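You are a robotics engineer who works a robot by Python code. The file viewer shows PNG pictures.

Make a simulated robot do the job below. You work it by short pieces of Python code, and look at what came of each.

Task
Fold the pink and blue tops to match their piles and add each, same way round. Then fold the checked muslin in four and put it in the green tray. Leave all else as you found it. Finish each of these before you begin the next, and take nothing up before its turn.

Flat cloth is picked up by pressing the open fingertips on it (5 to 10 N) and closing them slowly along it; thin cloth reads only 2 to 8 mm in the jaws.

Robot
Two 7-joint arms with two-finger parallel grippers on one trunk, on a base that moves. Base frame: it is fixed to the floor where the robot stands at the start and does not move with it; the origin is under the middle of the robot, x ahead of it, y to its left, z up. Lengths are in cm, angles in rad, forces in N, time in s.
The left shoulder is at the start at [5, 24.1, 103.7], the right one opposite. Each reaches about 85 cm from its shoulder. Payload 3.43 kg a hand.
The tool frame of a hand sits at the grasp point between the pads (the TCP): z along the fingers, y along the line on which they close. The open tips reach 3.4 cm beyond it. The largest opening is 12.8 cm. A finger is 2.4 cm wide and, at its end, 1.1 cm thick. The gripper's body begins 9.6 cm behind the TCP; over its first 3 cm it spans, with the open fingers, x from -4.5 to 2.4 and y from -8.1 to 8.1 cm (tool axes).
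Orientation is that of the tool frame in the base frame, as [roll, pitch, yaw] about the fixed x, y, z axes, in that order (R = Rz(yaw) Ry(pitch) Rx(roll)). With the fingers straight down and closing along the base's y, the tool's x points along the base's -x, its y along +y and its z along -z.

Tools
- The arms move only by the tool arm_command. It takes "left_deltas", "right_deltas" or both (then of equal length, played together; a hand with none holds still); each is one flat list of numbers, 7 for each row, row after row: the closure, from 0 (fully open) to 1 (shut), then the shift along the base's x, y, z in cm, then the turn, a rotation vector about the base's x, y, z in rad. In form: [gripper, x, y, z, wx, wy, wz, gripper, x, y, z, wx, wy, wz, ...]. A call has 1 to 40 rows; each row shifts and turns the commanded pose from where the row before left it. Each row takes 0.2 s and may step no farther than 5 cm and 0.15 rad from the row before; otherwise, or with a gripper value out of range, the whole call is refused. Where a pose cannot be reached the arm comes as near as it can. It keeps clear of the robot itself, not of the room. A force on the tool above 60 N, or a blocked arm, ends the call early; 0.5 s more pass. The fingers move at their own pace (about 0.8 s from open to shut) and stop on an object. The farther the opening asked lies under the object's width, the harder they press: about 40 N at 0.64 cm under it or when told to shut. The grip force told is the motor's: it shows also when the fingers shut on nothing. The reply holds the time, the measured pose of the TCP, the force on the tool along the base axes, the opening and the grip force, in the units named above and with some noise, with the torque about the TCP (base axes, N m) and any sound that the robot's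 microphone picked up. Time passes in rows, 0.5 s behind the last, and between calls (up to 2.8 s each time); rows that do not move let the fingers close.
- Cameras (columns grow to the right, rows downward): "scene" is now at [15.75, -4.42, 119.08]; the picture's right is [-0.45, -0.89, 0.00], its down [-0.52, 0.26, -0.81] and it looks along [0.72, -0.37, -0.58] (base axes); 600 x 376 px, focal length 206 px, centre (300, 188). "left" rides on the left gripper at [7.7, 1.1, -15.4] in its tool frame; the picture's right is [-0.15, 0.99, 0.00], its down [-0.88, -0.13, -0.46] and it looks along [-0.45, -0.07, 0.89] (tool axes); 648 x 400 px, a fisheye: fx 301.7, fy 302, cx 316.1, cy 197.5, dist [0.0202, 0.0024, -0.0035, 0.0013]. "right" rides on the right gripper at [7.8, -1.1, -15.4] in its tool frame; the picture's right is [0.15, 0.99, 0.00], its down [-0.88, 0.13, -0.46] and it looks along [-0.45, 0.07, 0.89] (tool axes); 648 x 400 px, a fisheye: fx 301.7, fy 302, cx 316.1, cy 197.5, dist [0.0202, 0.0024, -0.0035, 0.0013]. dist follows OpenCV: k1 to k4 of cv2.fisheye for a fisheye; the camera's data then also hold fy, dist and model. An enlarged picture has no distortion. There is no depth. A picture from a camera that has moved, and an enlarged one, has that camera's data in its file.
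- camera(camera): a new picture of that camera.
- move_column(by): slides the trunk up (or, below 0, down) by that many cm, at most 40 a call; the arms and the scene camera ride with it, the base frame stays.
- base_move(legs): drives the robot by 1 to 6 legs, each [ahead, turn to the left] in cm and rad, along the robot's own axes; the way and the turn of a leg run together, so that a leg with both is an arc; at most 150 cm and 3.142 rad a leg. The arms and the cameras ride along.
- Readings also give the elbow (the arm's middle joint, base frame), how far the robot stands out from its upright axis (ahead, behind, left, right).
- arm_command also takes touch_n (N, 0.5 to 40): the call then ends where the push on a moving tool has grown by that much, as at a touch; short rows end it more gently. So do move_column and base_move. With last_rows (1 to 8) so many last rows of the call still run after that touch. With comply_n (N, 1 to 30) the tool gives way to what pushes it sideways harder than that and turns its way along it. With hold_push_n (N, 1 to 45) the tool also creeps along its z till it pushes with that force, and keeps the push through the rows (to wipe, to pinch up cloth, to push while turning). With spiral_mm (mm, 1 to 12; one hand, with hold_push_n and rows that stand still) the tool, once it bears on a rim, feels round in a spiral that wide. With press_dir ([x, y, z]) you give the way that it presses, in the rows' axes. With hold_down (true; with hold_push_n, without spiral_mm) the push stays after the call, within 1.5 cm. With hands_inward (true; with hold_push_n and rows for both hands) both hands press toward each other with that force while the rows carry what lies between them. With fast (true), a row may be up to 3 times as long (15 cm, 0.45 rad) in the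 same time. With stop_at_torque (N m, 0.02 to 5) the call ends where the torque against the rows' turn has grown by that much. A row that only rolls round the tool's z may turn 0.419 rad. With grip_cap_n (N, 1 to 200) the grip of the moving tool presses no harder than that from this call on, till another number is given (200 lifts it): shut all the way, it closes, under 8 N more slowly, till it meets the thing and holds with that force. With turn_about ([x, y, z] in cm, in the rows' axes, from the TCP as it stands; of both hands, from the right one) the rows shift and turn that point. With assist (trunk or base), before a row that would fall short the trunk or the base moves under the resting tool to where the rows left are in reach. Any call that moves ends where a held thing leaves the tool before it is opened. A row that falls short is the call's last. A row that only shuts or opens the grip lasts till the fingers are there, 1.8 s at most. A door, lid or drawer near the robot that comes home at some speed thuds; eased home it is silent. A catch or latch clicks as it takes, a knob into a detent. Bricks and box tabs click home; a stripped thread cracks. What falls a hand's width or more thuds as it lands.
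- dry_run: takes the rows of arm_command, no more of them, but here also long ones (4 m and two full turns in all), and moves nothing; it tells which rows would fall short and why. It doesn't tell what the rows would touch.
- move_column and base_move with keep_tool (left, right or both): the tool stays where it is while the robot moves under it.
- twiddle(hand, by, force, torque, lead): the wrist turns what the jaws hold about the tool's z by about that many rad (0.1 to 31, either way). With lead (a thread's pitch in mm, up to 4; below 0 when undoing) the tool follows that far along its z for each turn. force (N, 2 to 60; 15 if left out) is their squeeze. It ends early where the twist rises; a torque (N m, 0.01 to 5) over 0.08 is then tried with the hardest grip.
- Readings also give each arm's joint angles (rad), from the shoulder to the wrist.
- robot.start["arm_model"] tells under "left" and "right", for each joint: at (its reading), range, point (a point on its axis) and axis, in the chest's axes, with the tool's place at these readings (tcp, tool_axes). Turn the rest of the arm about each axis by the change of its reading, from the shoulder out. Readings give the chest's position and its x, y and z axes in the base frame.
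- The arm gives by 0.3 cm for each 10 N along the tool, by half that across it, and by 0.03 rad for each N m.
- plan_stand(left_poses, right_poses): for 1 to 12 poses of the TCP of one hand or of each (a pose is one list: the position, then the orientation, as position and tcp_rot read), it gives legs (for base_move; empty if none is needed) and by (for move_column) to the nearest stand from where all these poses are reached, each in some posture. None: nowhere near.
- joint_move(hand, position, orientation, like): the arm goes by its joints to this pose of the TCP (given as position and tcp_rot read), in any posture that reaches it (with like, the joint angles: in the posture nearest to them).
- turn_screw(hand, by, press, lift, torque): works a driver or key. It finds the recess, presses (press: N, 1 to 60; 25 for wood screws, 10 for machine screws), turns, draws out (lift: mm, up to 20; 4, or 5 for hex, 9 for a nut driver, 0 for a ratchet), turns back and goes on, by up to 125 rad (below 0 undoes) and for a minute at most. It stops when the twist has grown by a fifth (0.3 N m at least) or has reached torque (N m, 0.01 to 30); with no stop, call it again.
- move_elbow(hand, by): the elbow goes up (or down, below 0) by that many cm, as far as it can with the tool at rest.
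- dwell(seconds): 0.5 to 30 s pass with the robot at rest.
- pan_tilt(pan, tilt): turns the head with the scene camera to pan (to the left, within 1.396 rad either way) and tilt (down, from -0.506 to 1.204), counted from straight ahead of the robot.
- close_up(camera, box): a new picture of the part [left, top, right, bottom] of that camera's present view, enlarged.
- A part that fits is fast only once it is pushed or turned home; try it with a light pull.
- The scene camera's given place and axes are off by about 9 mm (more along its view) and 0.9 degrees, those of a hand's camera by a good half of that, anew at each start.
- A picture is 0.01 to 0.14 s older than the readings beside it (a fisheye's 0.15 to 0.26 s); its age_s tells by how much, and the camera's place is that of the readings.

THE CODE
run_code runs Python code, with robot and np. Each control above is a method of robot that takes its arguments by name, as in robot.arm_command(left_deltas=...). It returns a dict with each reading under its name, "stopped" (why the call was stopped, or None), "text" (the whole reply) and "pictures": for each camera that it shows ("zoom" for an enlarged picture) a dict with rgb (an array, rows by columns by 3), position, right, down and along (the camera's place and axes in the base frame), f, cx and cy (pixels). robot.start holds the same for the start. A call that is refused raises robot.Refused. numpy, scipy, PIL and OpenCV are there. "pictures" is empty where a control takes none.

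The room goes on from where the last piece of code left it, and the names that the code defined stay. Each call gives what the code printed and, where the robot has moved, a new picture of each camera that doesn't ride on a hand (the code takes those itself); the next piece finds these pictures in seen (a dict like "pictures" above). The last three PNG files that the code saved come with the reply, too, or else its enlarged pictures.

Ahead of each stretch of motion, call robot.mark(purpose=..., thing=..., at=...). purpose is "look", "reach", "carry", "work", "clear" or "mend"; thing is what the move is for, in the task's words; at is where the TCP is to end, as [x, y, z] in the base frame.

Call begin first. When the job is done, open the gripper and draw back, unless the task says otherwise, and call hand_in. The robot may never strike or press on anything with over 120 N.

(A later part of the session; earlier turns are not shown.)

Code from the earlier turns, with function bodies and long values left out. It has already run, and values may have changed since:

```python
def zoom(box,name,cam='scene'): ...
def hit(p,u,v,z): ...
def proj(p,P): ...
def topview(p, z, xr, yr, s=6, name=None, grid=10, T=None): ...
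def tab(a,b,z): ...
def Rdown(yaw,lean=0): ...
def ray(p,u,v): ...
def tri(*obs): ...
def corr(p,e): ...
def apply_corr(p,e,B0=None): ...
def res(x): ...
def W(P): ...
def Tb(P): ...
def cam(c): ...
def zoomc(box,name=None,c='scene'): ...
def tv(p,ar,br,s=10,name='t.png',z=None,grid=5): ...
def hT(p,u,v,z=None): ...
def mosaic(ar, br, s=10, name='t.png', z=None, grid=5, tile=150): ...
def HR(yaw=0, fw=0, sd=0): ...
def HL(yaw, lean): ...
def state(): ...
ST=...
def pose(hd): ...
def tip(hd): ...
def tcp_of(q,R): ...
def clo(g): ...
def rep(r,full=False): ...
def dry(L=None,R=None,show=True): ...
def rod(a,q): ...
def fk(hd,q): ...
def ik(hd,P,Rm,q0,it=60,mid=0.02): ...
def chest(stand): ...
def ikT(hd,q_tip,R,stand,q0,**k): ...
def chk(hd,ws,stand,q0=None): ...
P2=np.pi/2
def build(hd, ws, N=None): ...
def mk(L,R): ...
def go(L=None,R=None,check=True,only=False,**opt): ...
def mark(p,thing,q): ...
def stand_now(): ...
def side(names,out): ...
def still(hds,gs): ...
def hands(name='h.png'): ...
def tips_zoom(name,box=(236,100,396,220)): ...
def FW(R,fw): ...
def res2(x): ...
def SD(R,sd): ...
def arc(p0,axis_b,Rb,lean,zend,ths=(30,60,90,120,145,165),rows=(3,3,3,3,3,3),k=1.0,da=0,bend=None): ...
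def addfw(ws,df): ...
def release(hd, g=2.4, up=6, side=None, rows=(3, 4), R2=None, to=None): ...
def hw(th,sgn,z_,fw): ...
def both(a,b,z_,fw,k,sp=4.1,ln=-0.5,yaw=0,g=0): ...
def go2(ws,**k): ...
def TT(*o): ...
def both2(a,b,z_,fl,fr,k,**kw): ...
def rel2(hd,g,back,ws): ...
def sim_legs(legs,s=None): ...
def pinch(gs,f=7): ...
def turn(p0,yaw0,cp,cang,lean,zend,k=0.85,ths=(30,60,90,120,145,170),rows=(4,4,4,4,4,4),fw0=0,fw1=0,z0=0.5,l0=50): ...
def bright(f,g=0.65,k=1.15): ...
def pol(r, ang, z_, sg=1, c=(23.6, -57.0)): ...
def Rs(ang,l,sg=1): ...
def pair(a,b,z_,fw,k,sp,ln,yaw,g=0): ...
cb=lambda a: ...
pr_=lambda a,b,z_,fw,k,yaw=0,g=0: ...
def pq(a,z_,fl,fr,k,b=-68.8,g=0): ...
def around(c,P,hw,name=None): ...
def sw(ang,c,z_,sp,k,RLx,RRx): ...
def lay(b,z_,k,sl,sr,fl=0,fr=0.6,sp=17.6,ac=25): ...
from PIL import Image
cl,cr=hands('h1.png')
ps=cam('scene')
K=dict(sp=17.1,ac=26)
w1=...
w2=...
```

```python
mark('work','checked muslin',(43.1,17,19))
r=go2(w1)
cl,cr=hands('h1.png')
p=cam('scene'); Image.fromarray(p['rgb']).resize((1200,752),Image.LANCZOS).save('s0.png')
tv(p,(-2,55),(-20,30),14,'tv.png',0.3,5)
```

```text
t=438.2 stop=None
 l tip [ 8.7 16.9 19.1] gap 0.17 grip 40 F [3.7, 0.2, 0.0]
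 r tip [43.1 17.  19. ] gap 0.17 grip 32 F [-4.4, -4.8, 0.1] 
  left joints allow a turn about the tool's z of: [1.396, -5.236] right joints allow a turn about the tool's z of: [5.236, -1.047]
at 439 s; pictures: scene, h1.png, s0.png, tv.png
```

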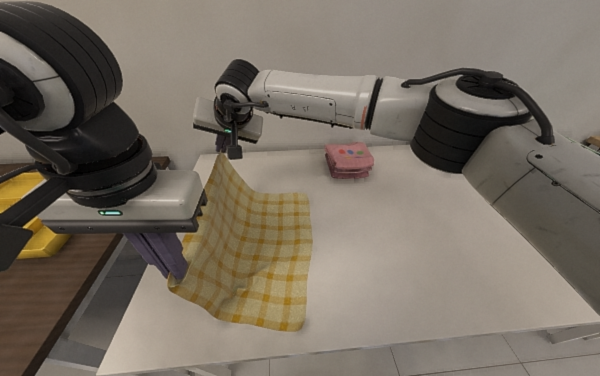

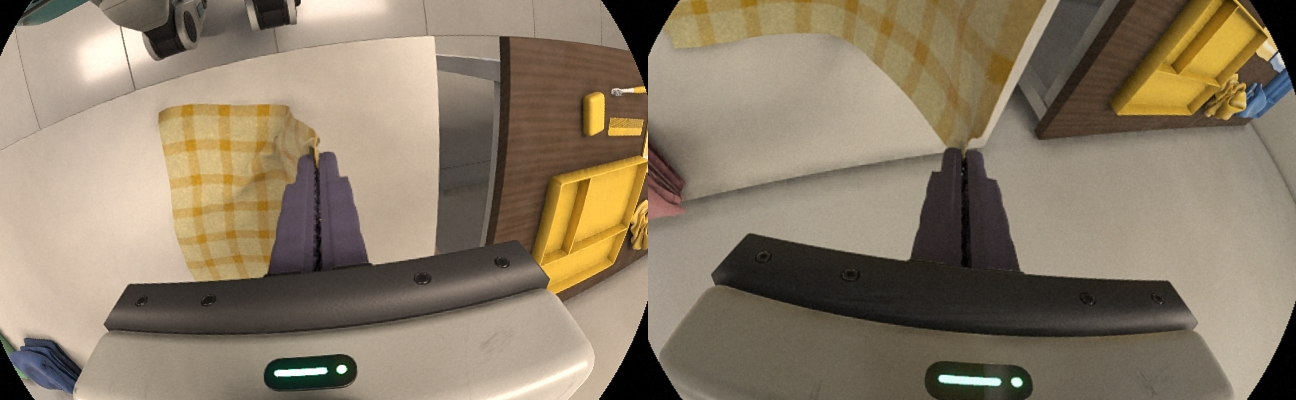

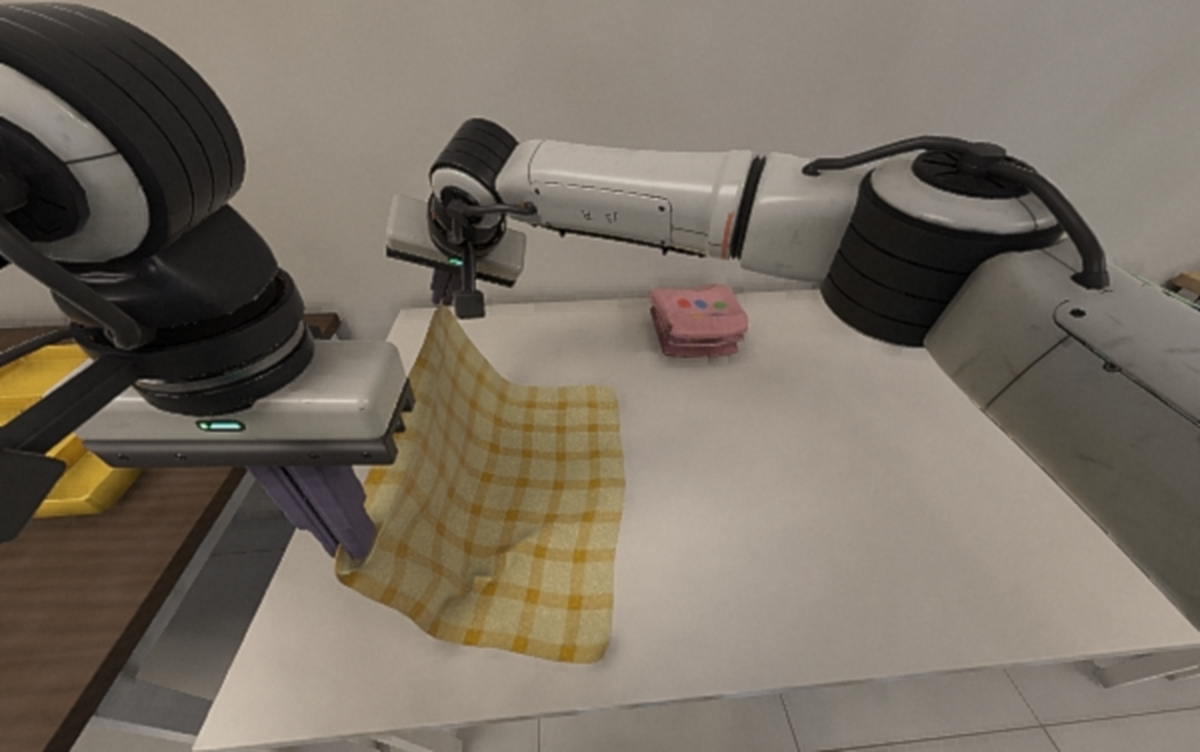

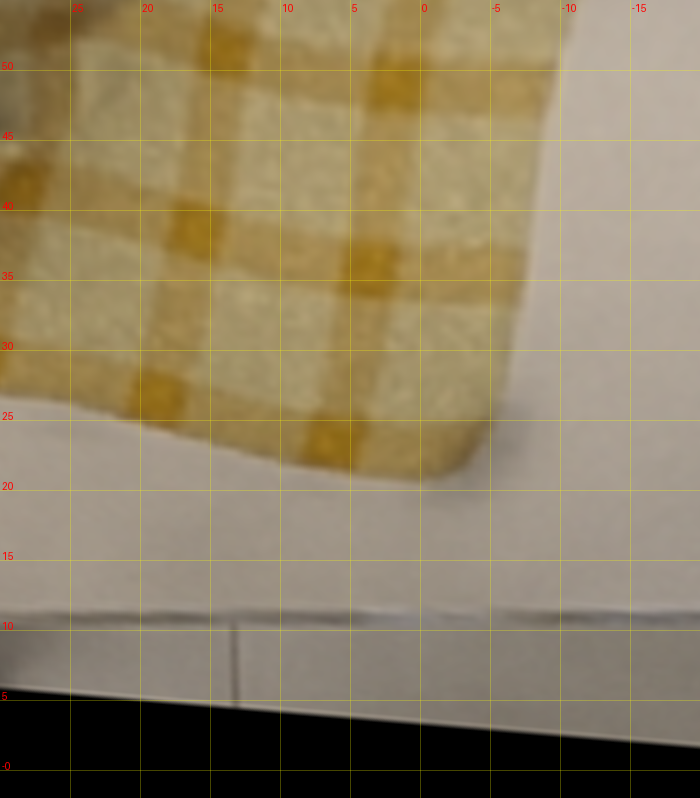

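```python
pz=zoomc([160,140,340,350],'z1.png','scene')
tv(pz,(-2,55),(-15,25),16,'tv.png',80.3,5)
tv(cl,(-2,55),(-15,25),16,'tv2.png',80.3,5)
A=np.hstack([np.array(Image.open('tv.png').convert('RGB')),np.array(Image.open('tv2.png').convert('RGB'))]); Image.fromarray(A).save('tv.png')
z2=zoomc([140,80,340,280],'z2.png','left')
```

```text
at 439 s; pictures: tv2.png, tv.png, z2.png
```

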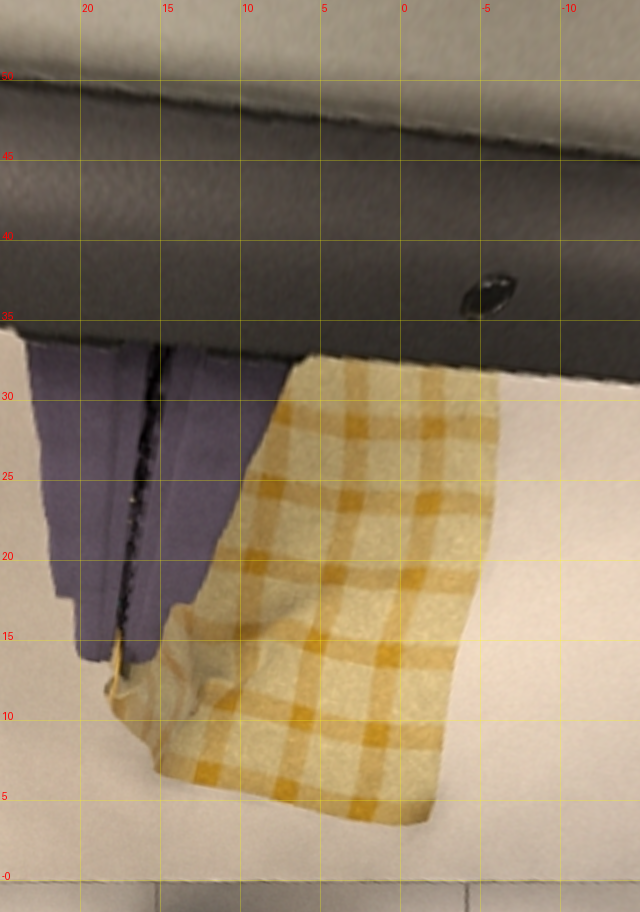

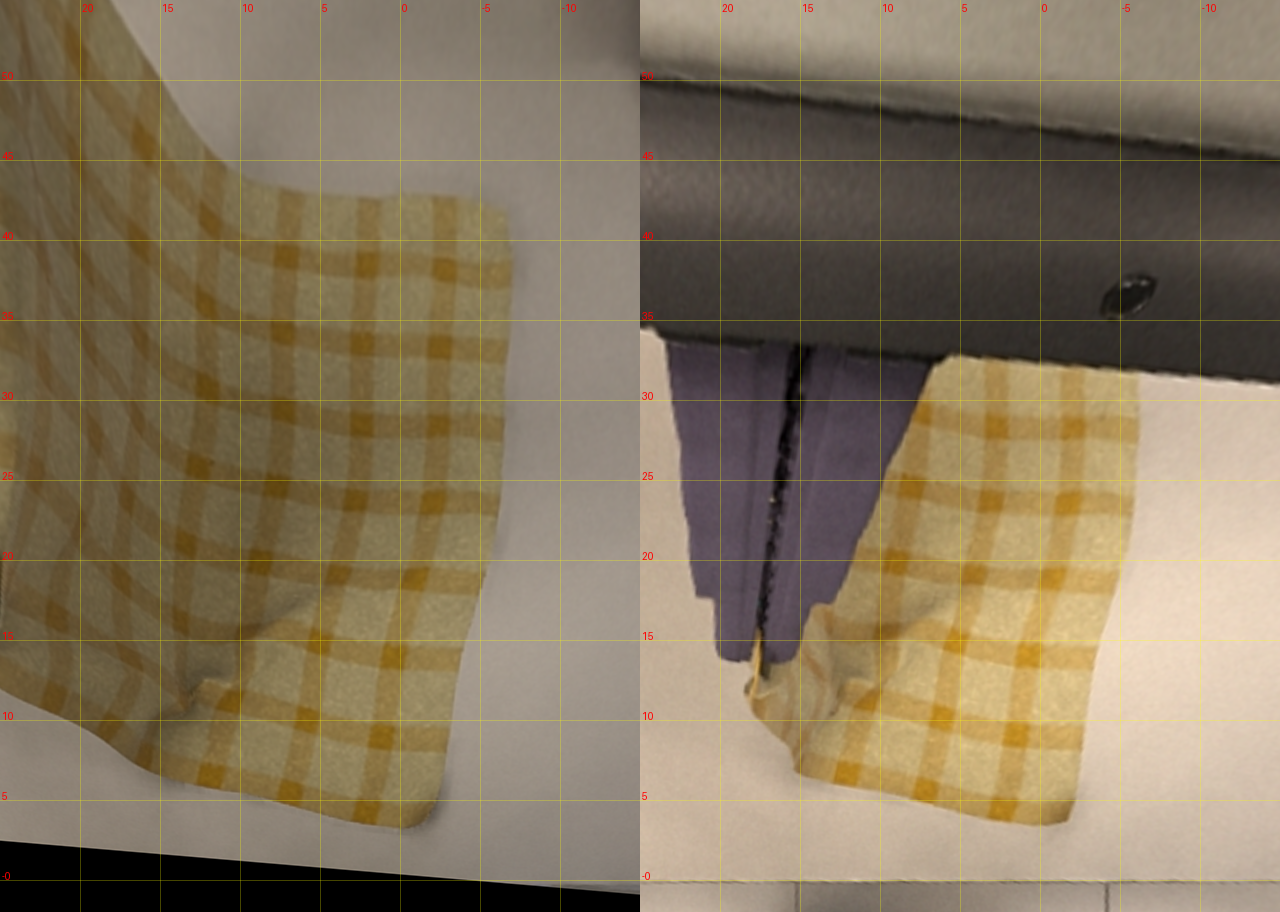

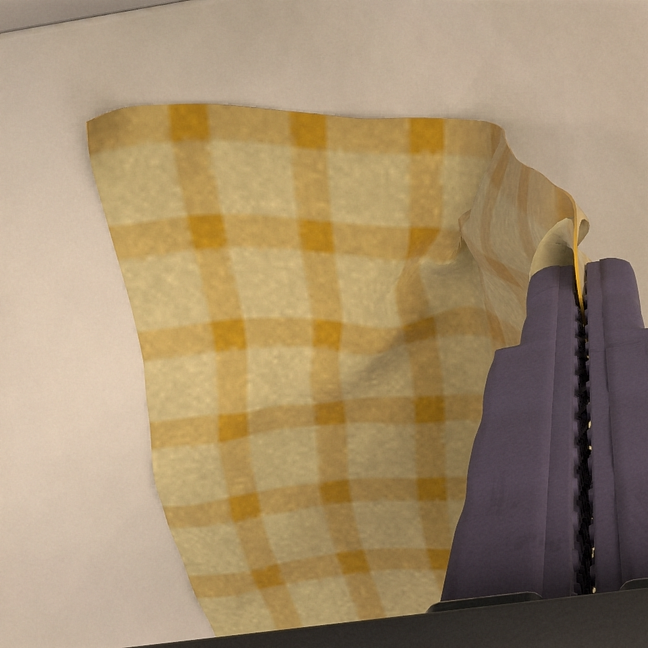

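```python
K=dict(sp=17.15,ac=24.6)
w1=[lay(22.5,17.5,5,0.2,0.58,**K)]
mark('work','checked muslin',(41.75,22.5,17.5))
r=go2(w1)
def look2(ar=(-2,50),br=(-12,28),box=[150,140,350,350],s=16):
    pz=zoomc(box,None,'scene'); cl=cam('left')
    tv(pz,ar,br,s,'tv.png',80.3,5); tv(cl,ar,br,s,'tv2.png',80.3,5)
    A=np.hstack([np.array(Image.open('tv.png').convert('RGB')),np.array(Image.open('tv2.png').convert('RGB'))]); Image.fromarray(A).save('tv.png')
    import os; os.remove('tv2.png')
look2()
cl,cr=hands('h1.png')
```

```text
t=440.2 stop=None
 l tip [ 7.4 22.4 17.5] gap 0.17 grip 40 F [3.8, 0.5, 0.4]
 r tip [41.8 22.5 17.5] gap 0.17 grip 32 F [-5.5, -3.7, -1.3] 
  left joints allow a turn about the tool's z of: [1.396, -5.061] right joints allow a turn about the tool's z of: [5.236, -1.222]
at 440 s; pictures: scene, tv.png, h1.png
```

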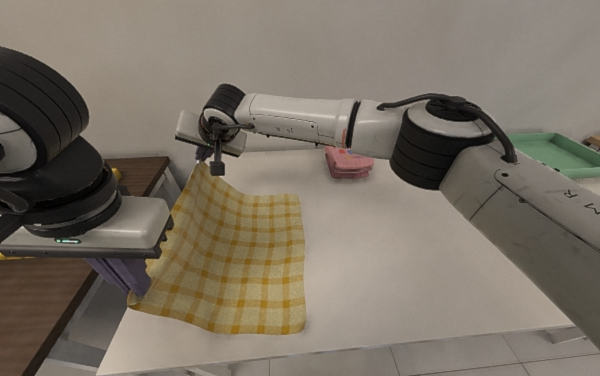

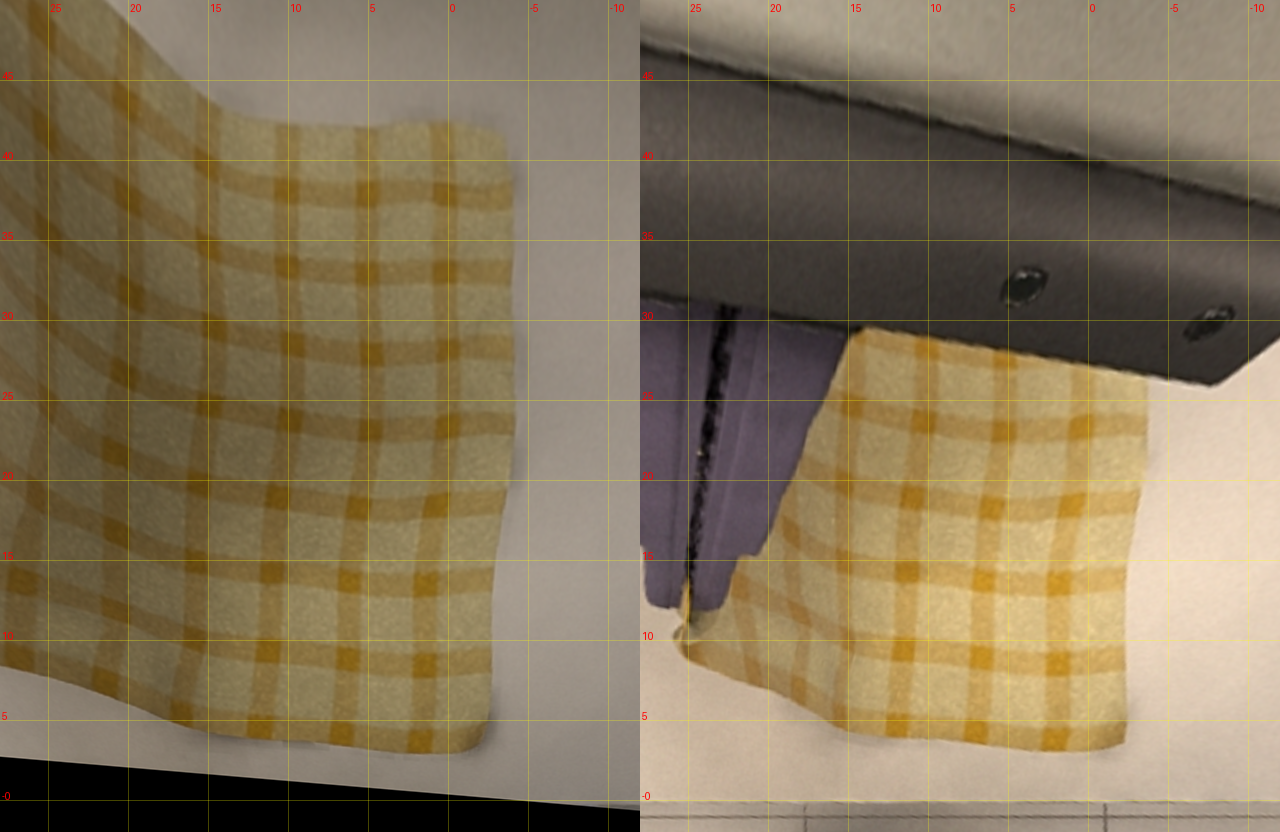

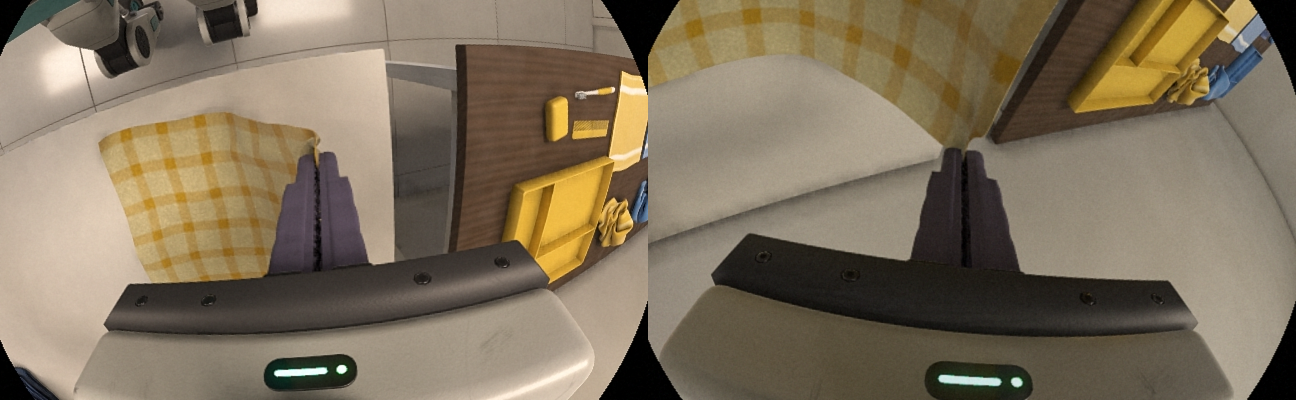

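```python
def lay2(b,z_,k,sl,sr,fl=0,fr=0.6,sp=17.15,ac=23.8,sk=0.8,g=0): return [((ac-sp,b+sk,z_),HR(0,fl,sl),g,k),((ac+sp,b-sk,z_),HR(0,fr,sr),g,k)]
w2=[lay2(16,16.8,3,0.25,0.52,ac=24.2,sk=0.4),lay2(9.5,14.2,3,0.32,0.5,fr=0.57),lay2(4,9.5,3,0.38,0.52,fr=0.52),lay2(0.8,4.2,3,0.42,0.55,fr=0.48)]
go2(w2+[lay2(-1,1.8,3,0.45,0.58,fr=0.45)],only=True)
mark('work','checked muslin',(40.95,0,4.2))
r=go2(w2)
look2(box=[170,150,370,350])
cl,cr=hands('h1.png')
```

```text
DRY: every row is in reach
t=443.2 stop=None
 l tip [6.6 1.6 4.2] gap 0.17 grip 40 F [3.9, -0.3, 0.7]
 r tip [40.9  0.   4.1] gap 0.17 grip 32 F [-5.3, -3.0, -0.1] 
  left joints allow a turn about the tool's z of: [1.571, -3.665] right joints allow a turn about the tool's z of: [5.934, -0.873]
at 443 s; pictures: scene, tv.png, h1.png
```

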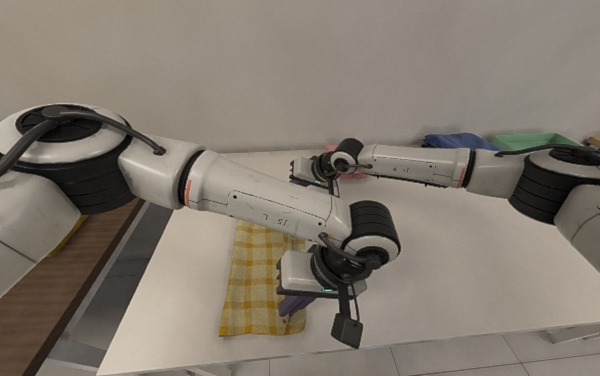

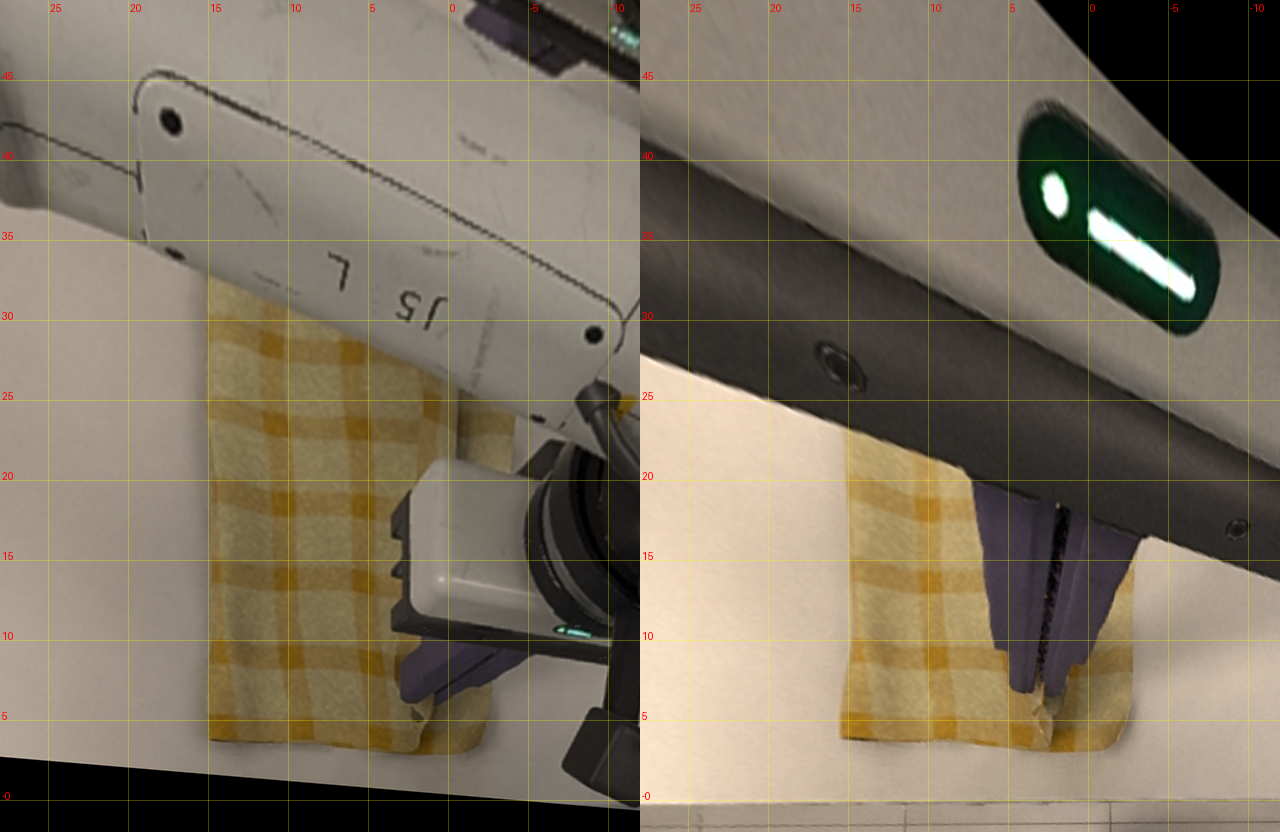

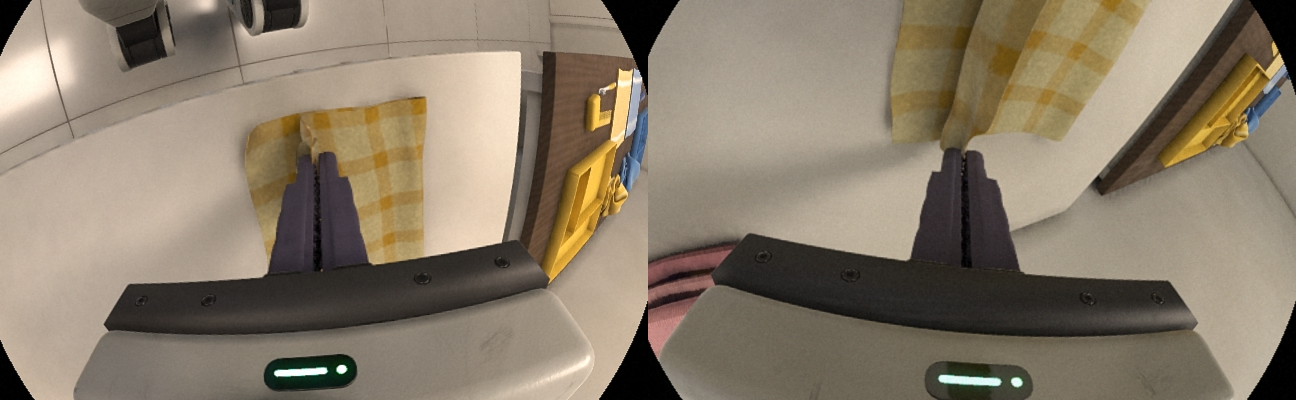

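```python
z2=zoomc([230,60,440,270],'z2.png','left')
z3=zoomc([230,0,510,200],'z3.png','right')
z1=zoomc([210,220,350,345],'z1.png','scene')
```

```text
at 443 s; pictures: z2.png, z3.png, z1.png
```

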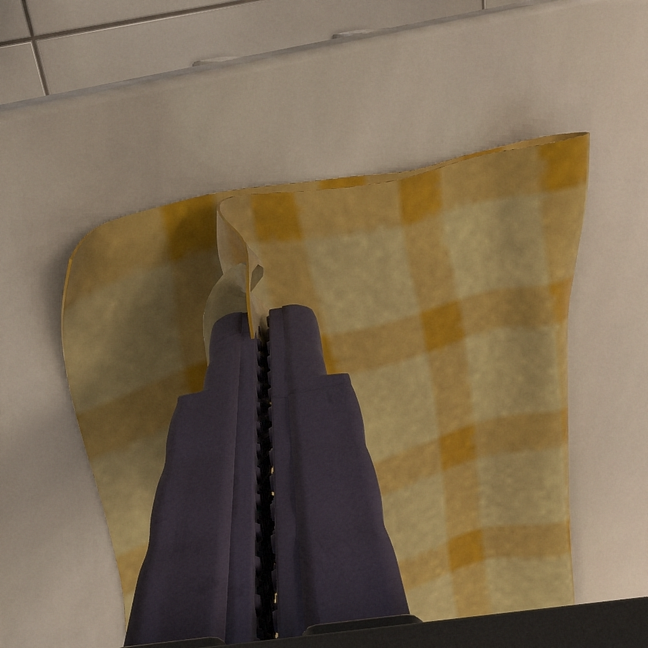

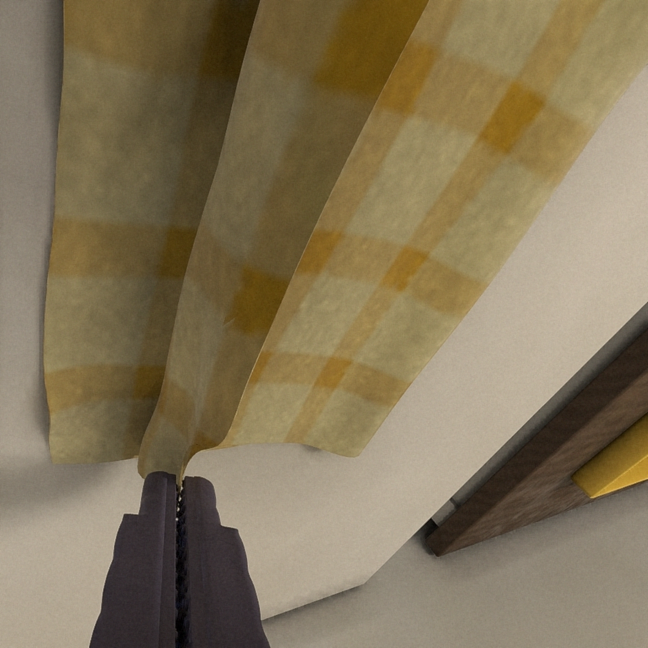

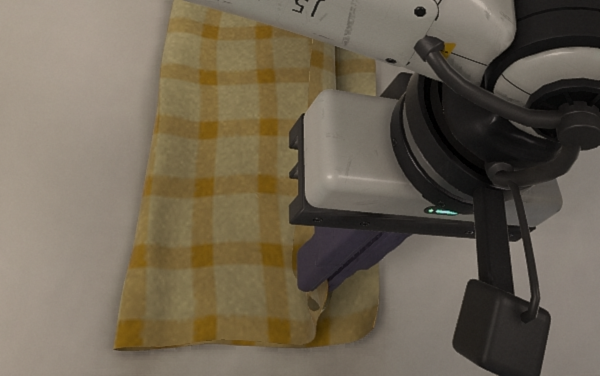

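```python
def lay3(bl,zl,br_,zr,k,sl,sr,fl=0,fr=0.55,sp=17.15,ac=23.8,g=0): return [((ac-sp,bl,zl),HR(0,fl,sl),g,k),((ac+sp,br_,zr),HR(0,fr,sr),g,k)]
w3=[lay3(8,10.3,7,11,3,0.36,0.53,fr=0.5),lay3(15,16,14.5,17.3,3,0.28,0.53),lay3(21.5,14.3,21,15.8,3,0.24,0.58,fr=0.58),
    lay3(15,13.2,14,15.2,3,0.28,0.54),lay3(8.5,7.6,6.5,8.8,3,0.36,0.54,fr=0.5),lay3(3.6,3.0,0.2,3.3,3,0.45,0.58,fr=0.46)]
mark('mend','checked muslin',(40.95,0.2,3.3))
r=go2(w3)
look2(box=[170,150,370,350])
z2=zoomc([230,60,440,270],'z2.png','left')
z3=zoomc([230,0,510,200],'z3.png','right')
```

```text
t=447.4 stop=None
 l tip [6.7 3.6 3. ] gap 0.17 grip 40 F [3.9, -0.1, 0.9]
 r tip [41.   0.2  3.3] gap 0.17 grip 32 F [-6.6, -2.0, -0.6] 
  left joints allow a turn about the tool's z of: [1.571, -4.363] right joints allow a turn about the tool's z of: [5.411, -0.698]
at 447 s; pictures: scene, tv.png, z2.png, z3.png
```

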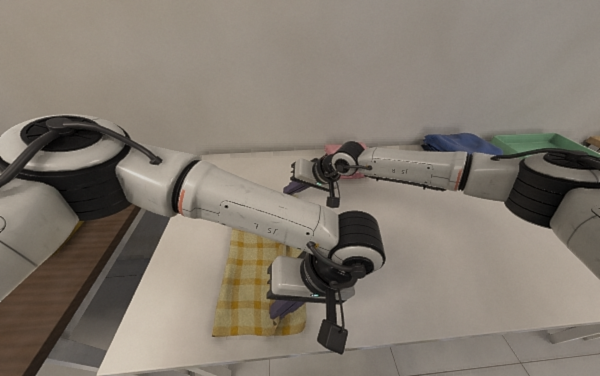

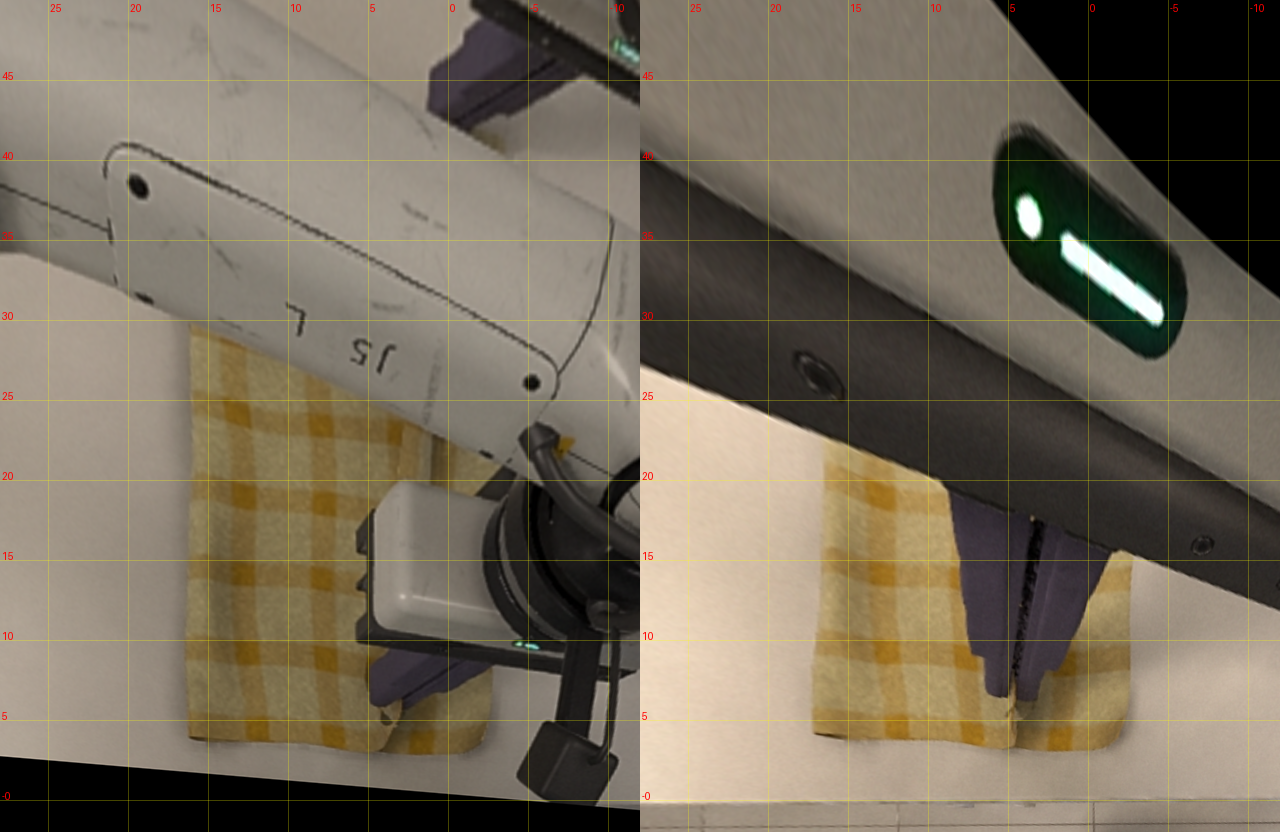

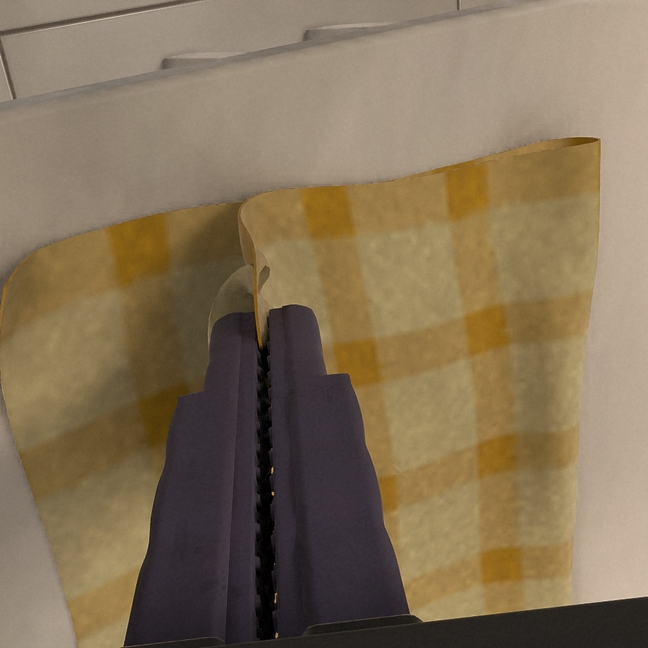

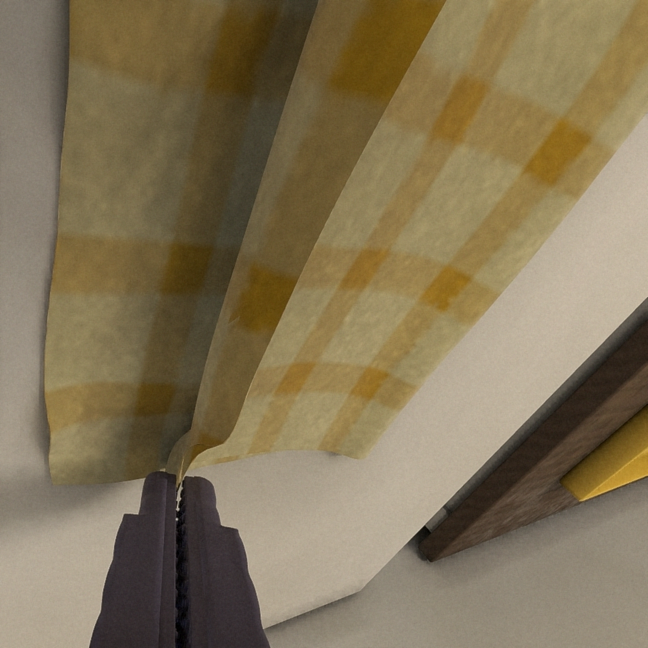

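```python
w4=[lay3(1.2,1.5,-2.6,1.6,4,0.58,0.75,fr=0.42,sp=16.85,ac=23.75)]
go2(w4,only=True)
for hd,w in zip(('left','right'),w4[0]):
    R=w[1]; print(hd,min((w[0][2]+R.apply([x,y,-13])[2]) for x in(-4.5,2.4) for y in(-8.1,8.1)))
```

```text
DRY: every row is in reach
left 7.935020560883254
right 3.84330339881304
at 447 s; pictures: scene
```

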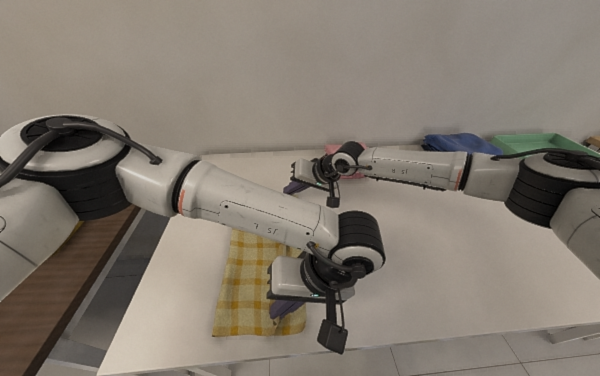

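```python
mark('work','checked muslin',(40.6,-2.6,1.6))
r=go2(w4)
look2(box=[170,150,370,350])
z2=zoomc([230,60,440,270],'z2.png','left')
z3=zoomc([230,0,510,200],'z3.png','right')
```

```text
t=449.1 stop=None
 l tip [6.7 1.2 1.6] gap 0.17 grip 40 F [2.1, -0.1, 0.3]
 r tip [40.6 -2.7  1.6] gap 0.17 grip 32 F [-5.1, -1.5, -2.3] 
  left joints allow a turn about the tool's z of: [1.571, -0.698] right joints allow a turn about the tool's z of: [6.283, -0.175]
at 449 s; pictures: scene, tv.png, z2.png, z3.png
```

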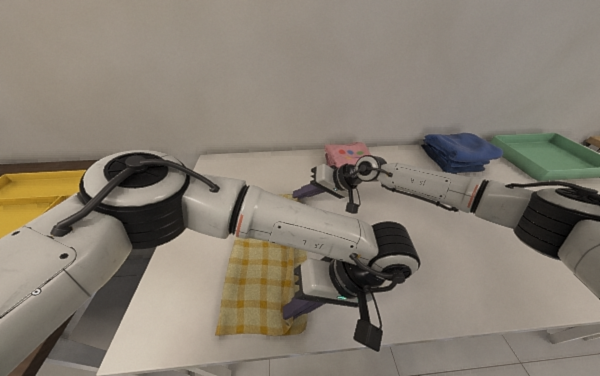

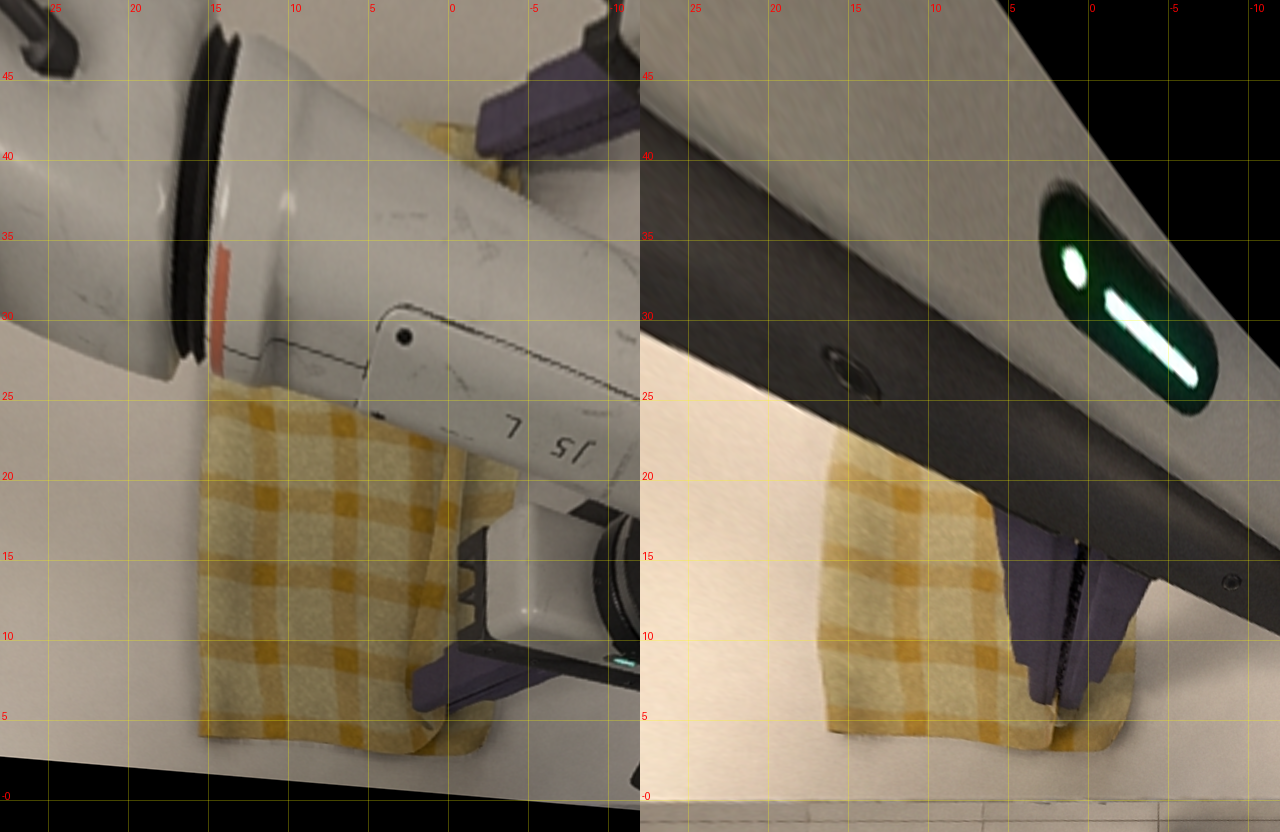

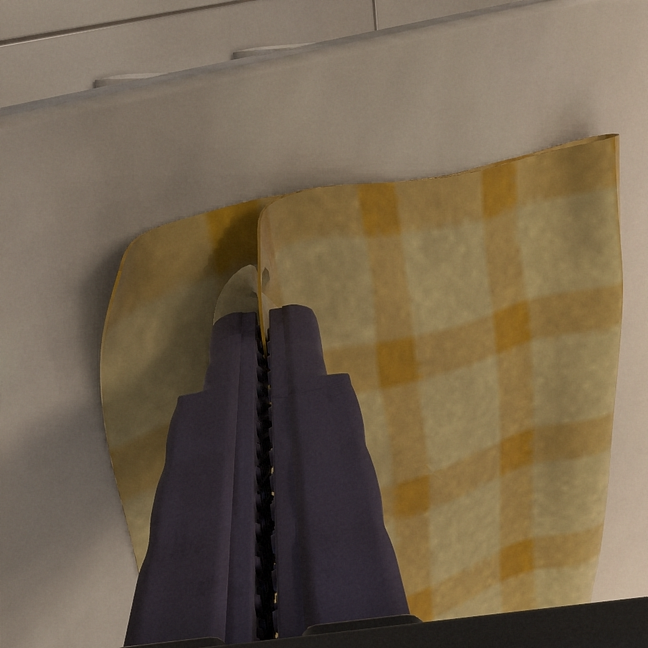

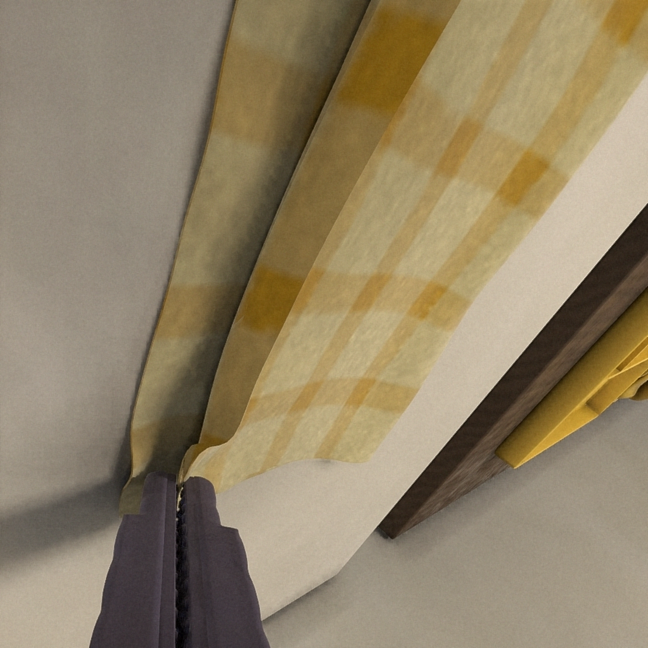

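```python
L=rel2('left',2.6,4,[((5,4,12),HR(0.3,0,0.3),2.8,5),((3,17,13),HL(P2,-0.45),2.8,13)])
R_=rel2('right',2.6,4,[((34,-9,12),HR(-0.3,0.3,0.6),2.8,5),((5,-6,13),HL(-P2,-0.45),2.8,13)])
go(L,R_,only=True)
mark('clear','checked muslin',(5,-6,13))
r=go(L,R_)
mosaic((-2,50),(-12,25),16,'tv.png',80.3,5)
cl,cr=hands('h1.png')
```

```text
DRY: left hand would fall short: row 6 (row 6: the arm would meet the robot's body; short by 1.2 cm and 0.0 rad; the last pose is in reach with the trunk moved by -5.0 cm; with assist the robot looks for a place from which the rows are in reach)
DRY: left hand would fall short: row 6 (row 6: the arm would meet the robot's body; short by 1.2 cm and 0.0 rad; the last pose is in reach with the trunk moved by -5.0 cm; with assist the robot looks for a place from which the rows are in reach)
Traceback (most recent call last):
  File "code134", line 5, in <module>
    r=go(L,R_)
  File "code16", line 28, in go
    raise RuntimeError('falls short')
RuntimeError: falls short
at 449 s; pictures: scene
```

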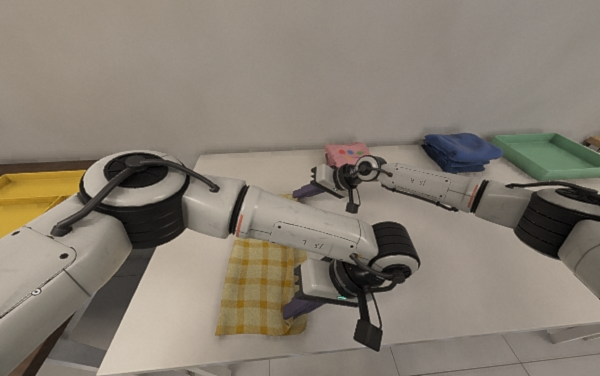

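```python
L=rel2('left',2.6,4,[((5,4,12),HR(0.3,0,0.2),2.8,5),((3,17,13),HL(P2,-0.45),2.8,13)])
L[1]=(np.array(L[0][0])+np.array([0,-2.0,3.4]),HR(0,0,0.45),2.6,4)
go(L,R_,only=True)
mark('clear','checked muslin',(5,-6,13))
r=go(L,R_)
mosaic((-2,50),(-12,25),16,'tv.png',80.3,5)
cl,cr=hands('h1.png')
```

```text
DRY: every row is in reach
t=454.7 stop=None
 l tip [ 3.1 17.1 12.9] gap 2.64 grip 0 F [-0.6, -1.0, 0.2]
 r tip [ 5.2 -6.1 13.1] gap 2.61 grip 0 F [0.3, -1.1, 0.5] 
  left joints allow a turn about the tool's z of: [0.0, 0.0] right joints allow a turn about the tool's z of: [3.142, -2.793]
at 455 s; pictures: scene, tv.png, h1.png
```

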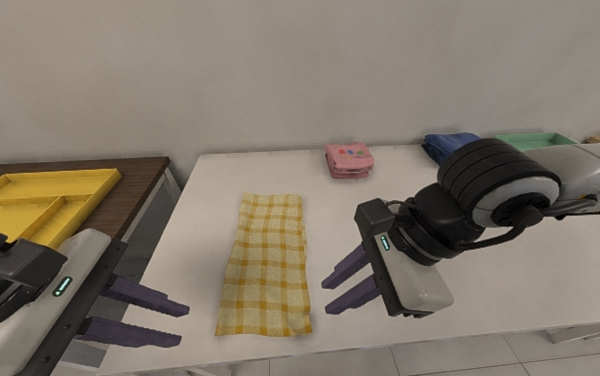

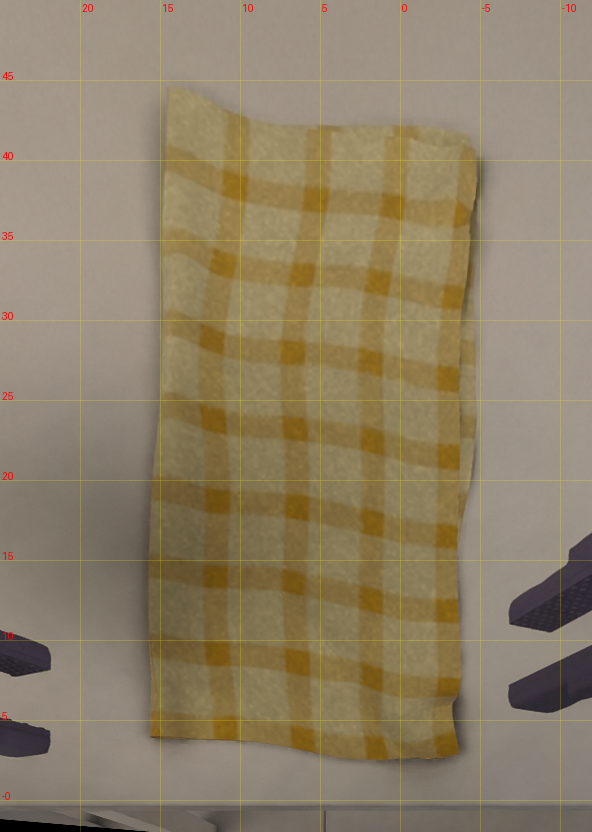

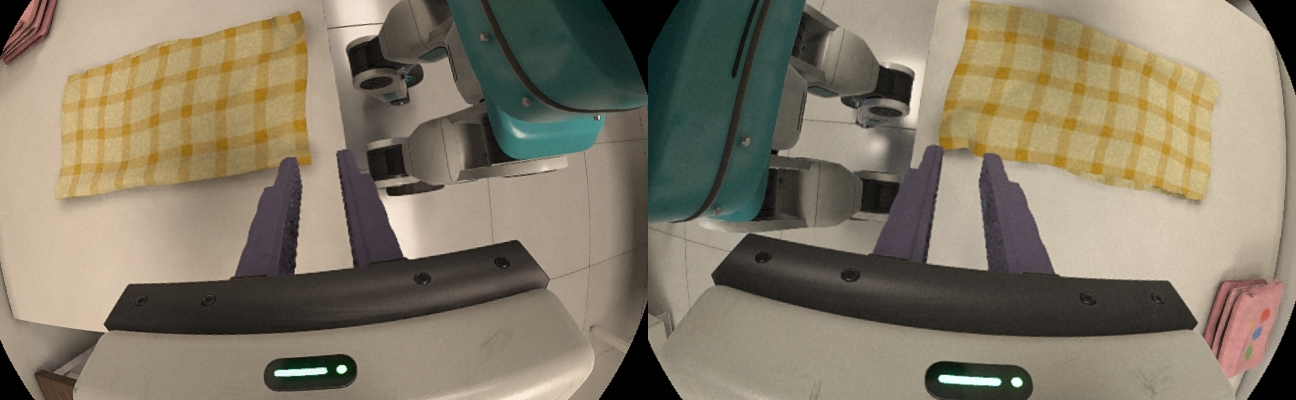

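```python
z2=zoomc([220,0,400,180],'z2.png','left')
z3=zoomc([250,0,430,180],'z3.png','right')
mosaic((-2,14),(-8,20),36,'tv.png',80.2,2,tile=100)
print(ST['left_joints'] if 'left_joints' in ST else ST.keys())
```

```text
dict_keys(['left_position', 'left_tcp_rot', 'right_position', 'right_tcp_rot', 'left_finger_gap', 'right_finger_gap', 'stopped', 'time_s', 'left_contact_force', 'left_ft_torque', 'left_grasp_force', 'left_joint angles', 'left_elbow', 'right_contact_force', 'right_ft_torque', 'right_grasp_force', 'right_joint angles', 'right_elbow', 'trunk travel left (down, up)', 'robot x, y, heading', 'stands out', 'chest position', 'chest axes', 'head pan, tilt', "left joints allow a turn about the tool's z of", "right joints allow a turn about the tool's z of", 'left_mean force', 'right_mean force', 'stopped in row 6 (right hand)', 'right_still pressing with', 'stopped in row 4 (left hand)'])
at 455 s; pictures: z2.png, z3.png, tv.png
```

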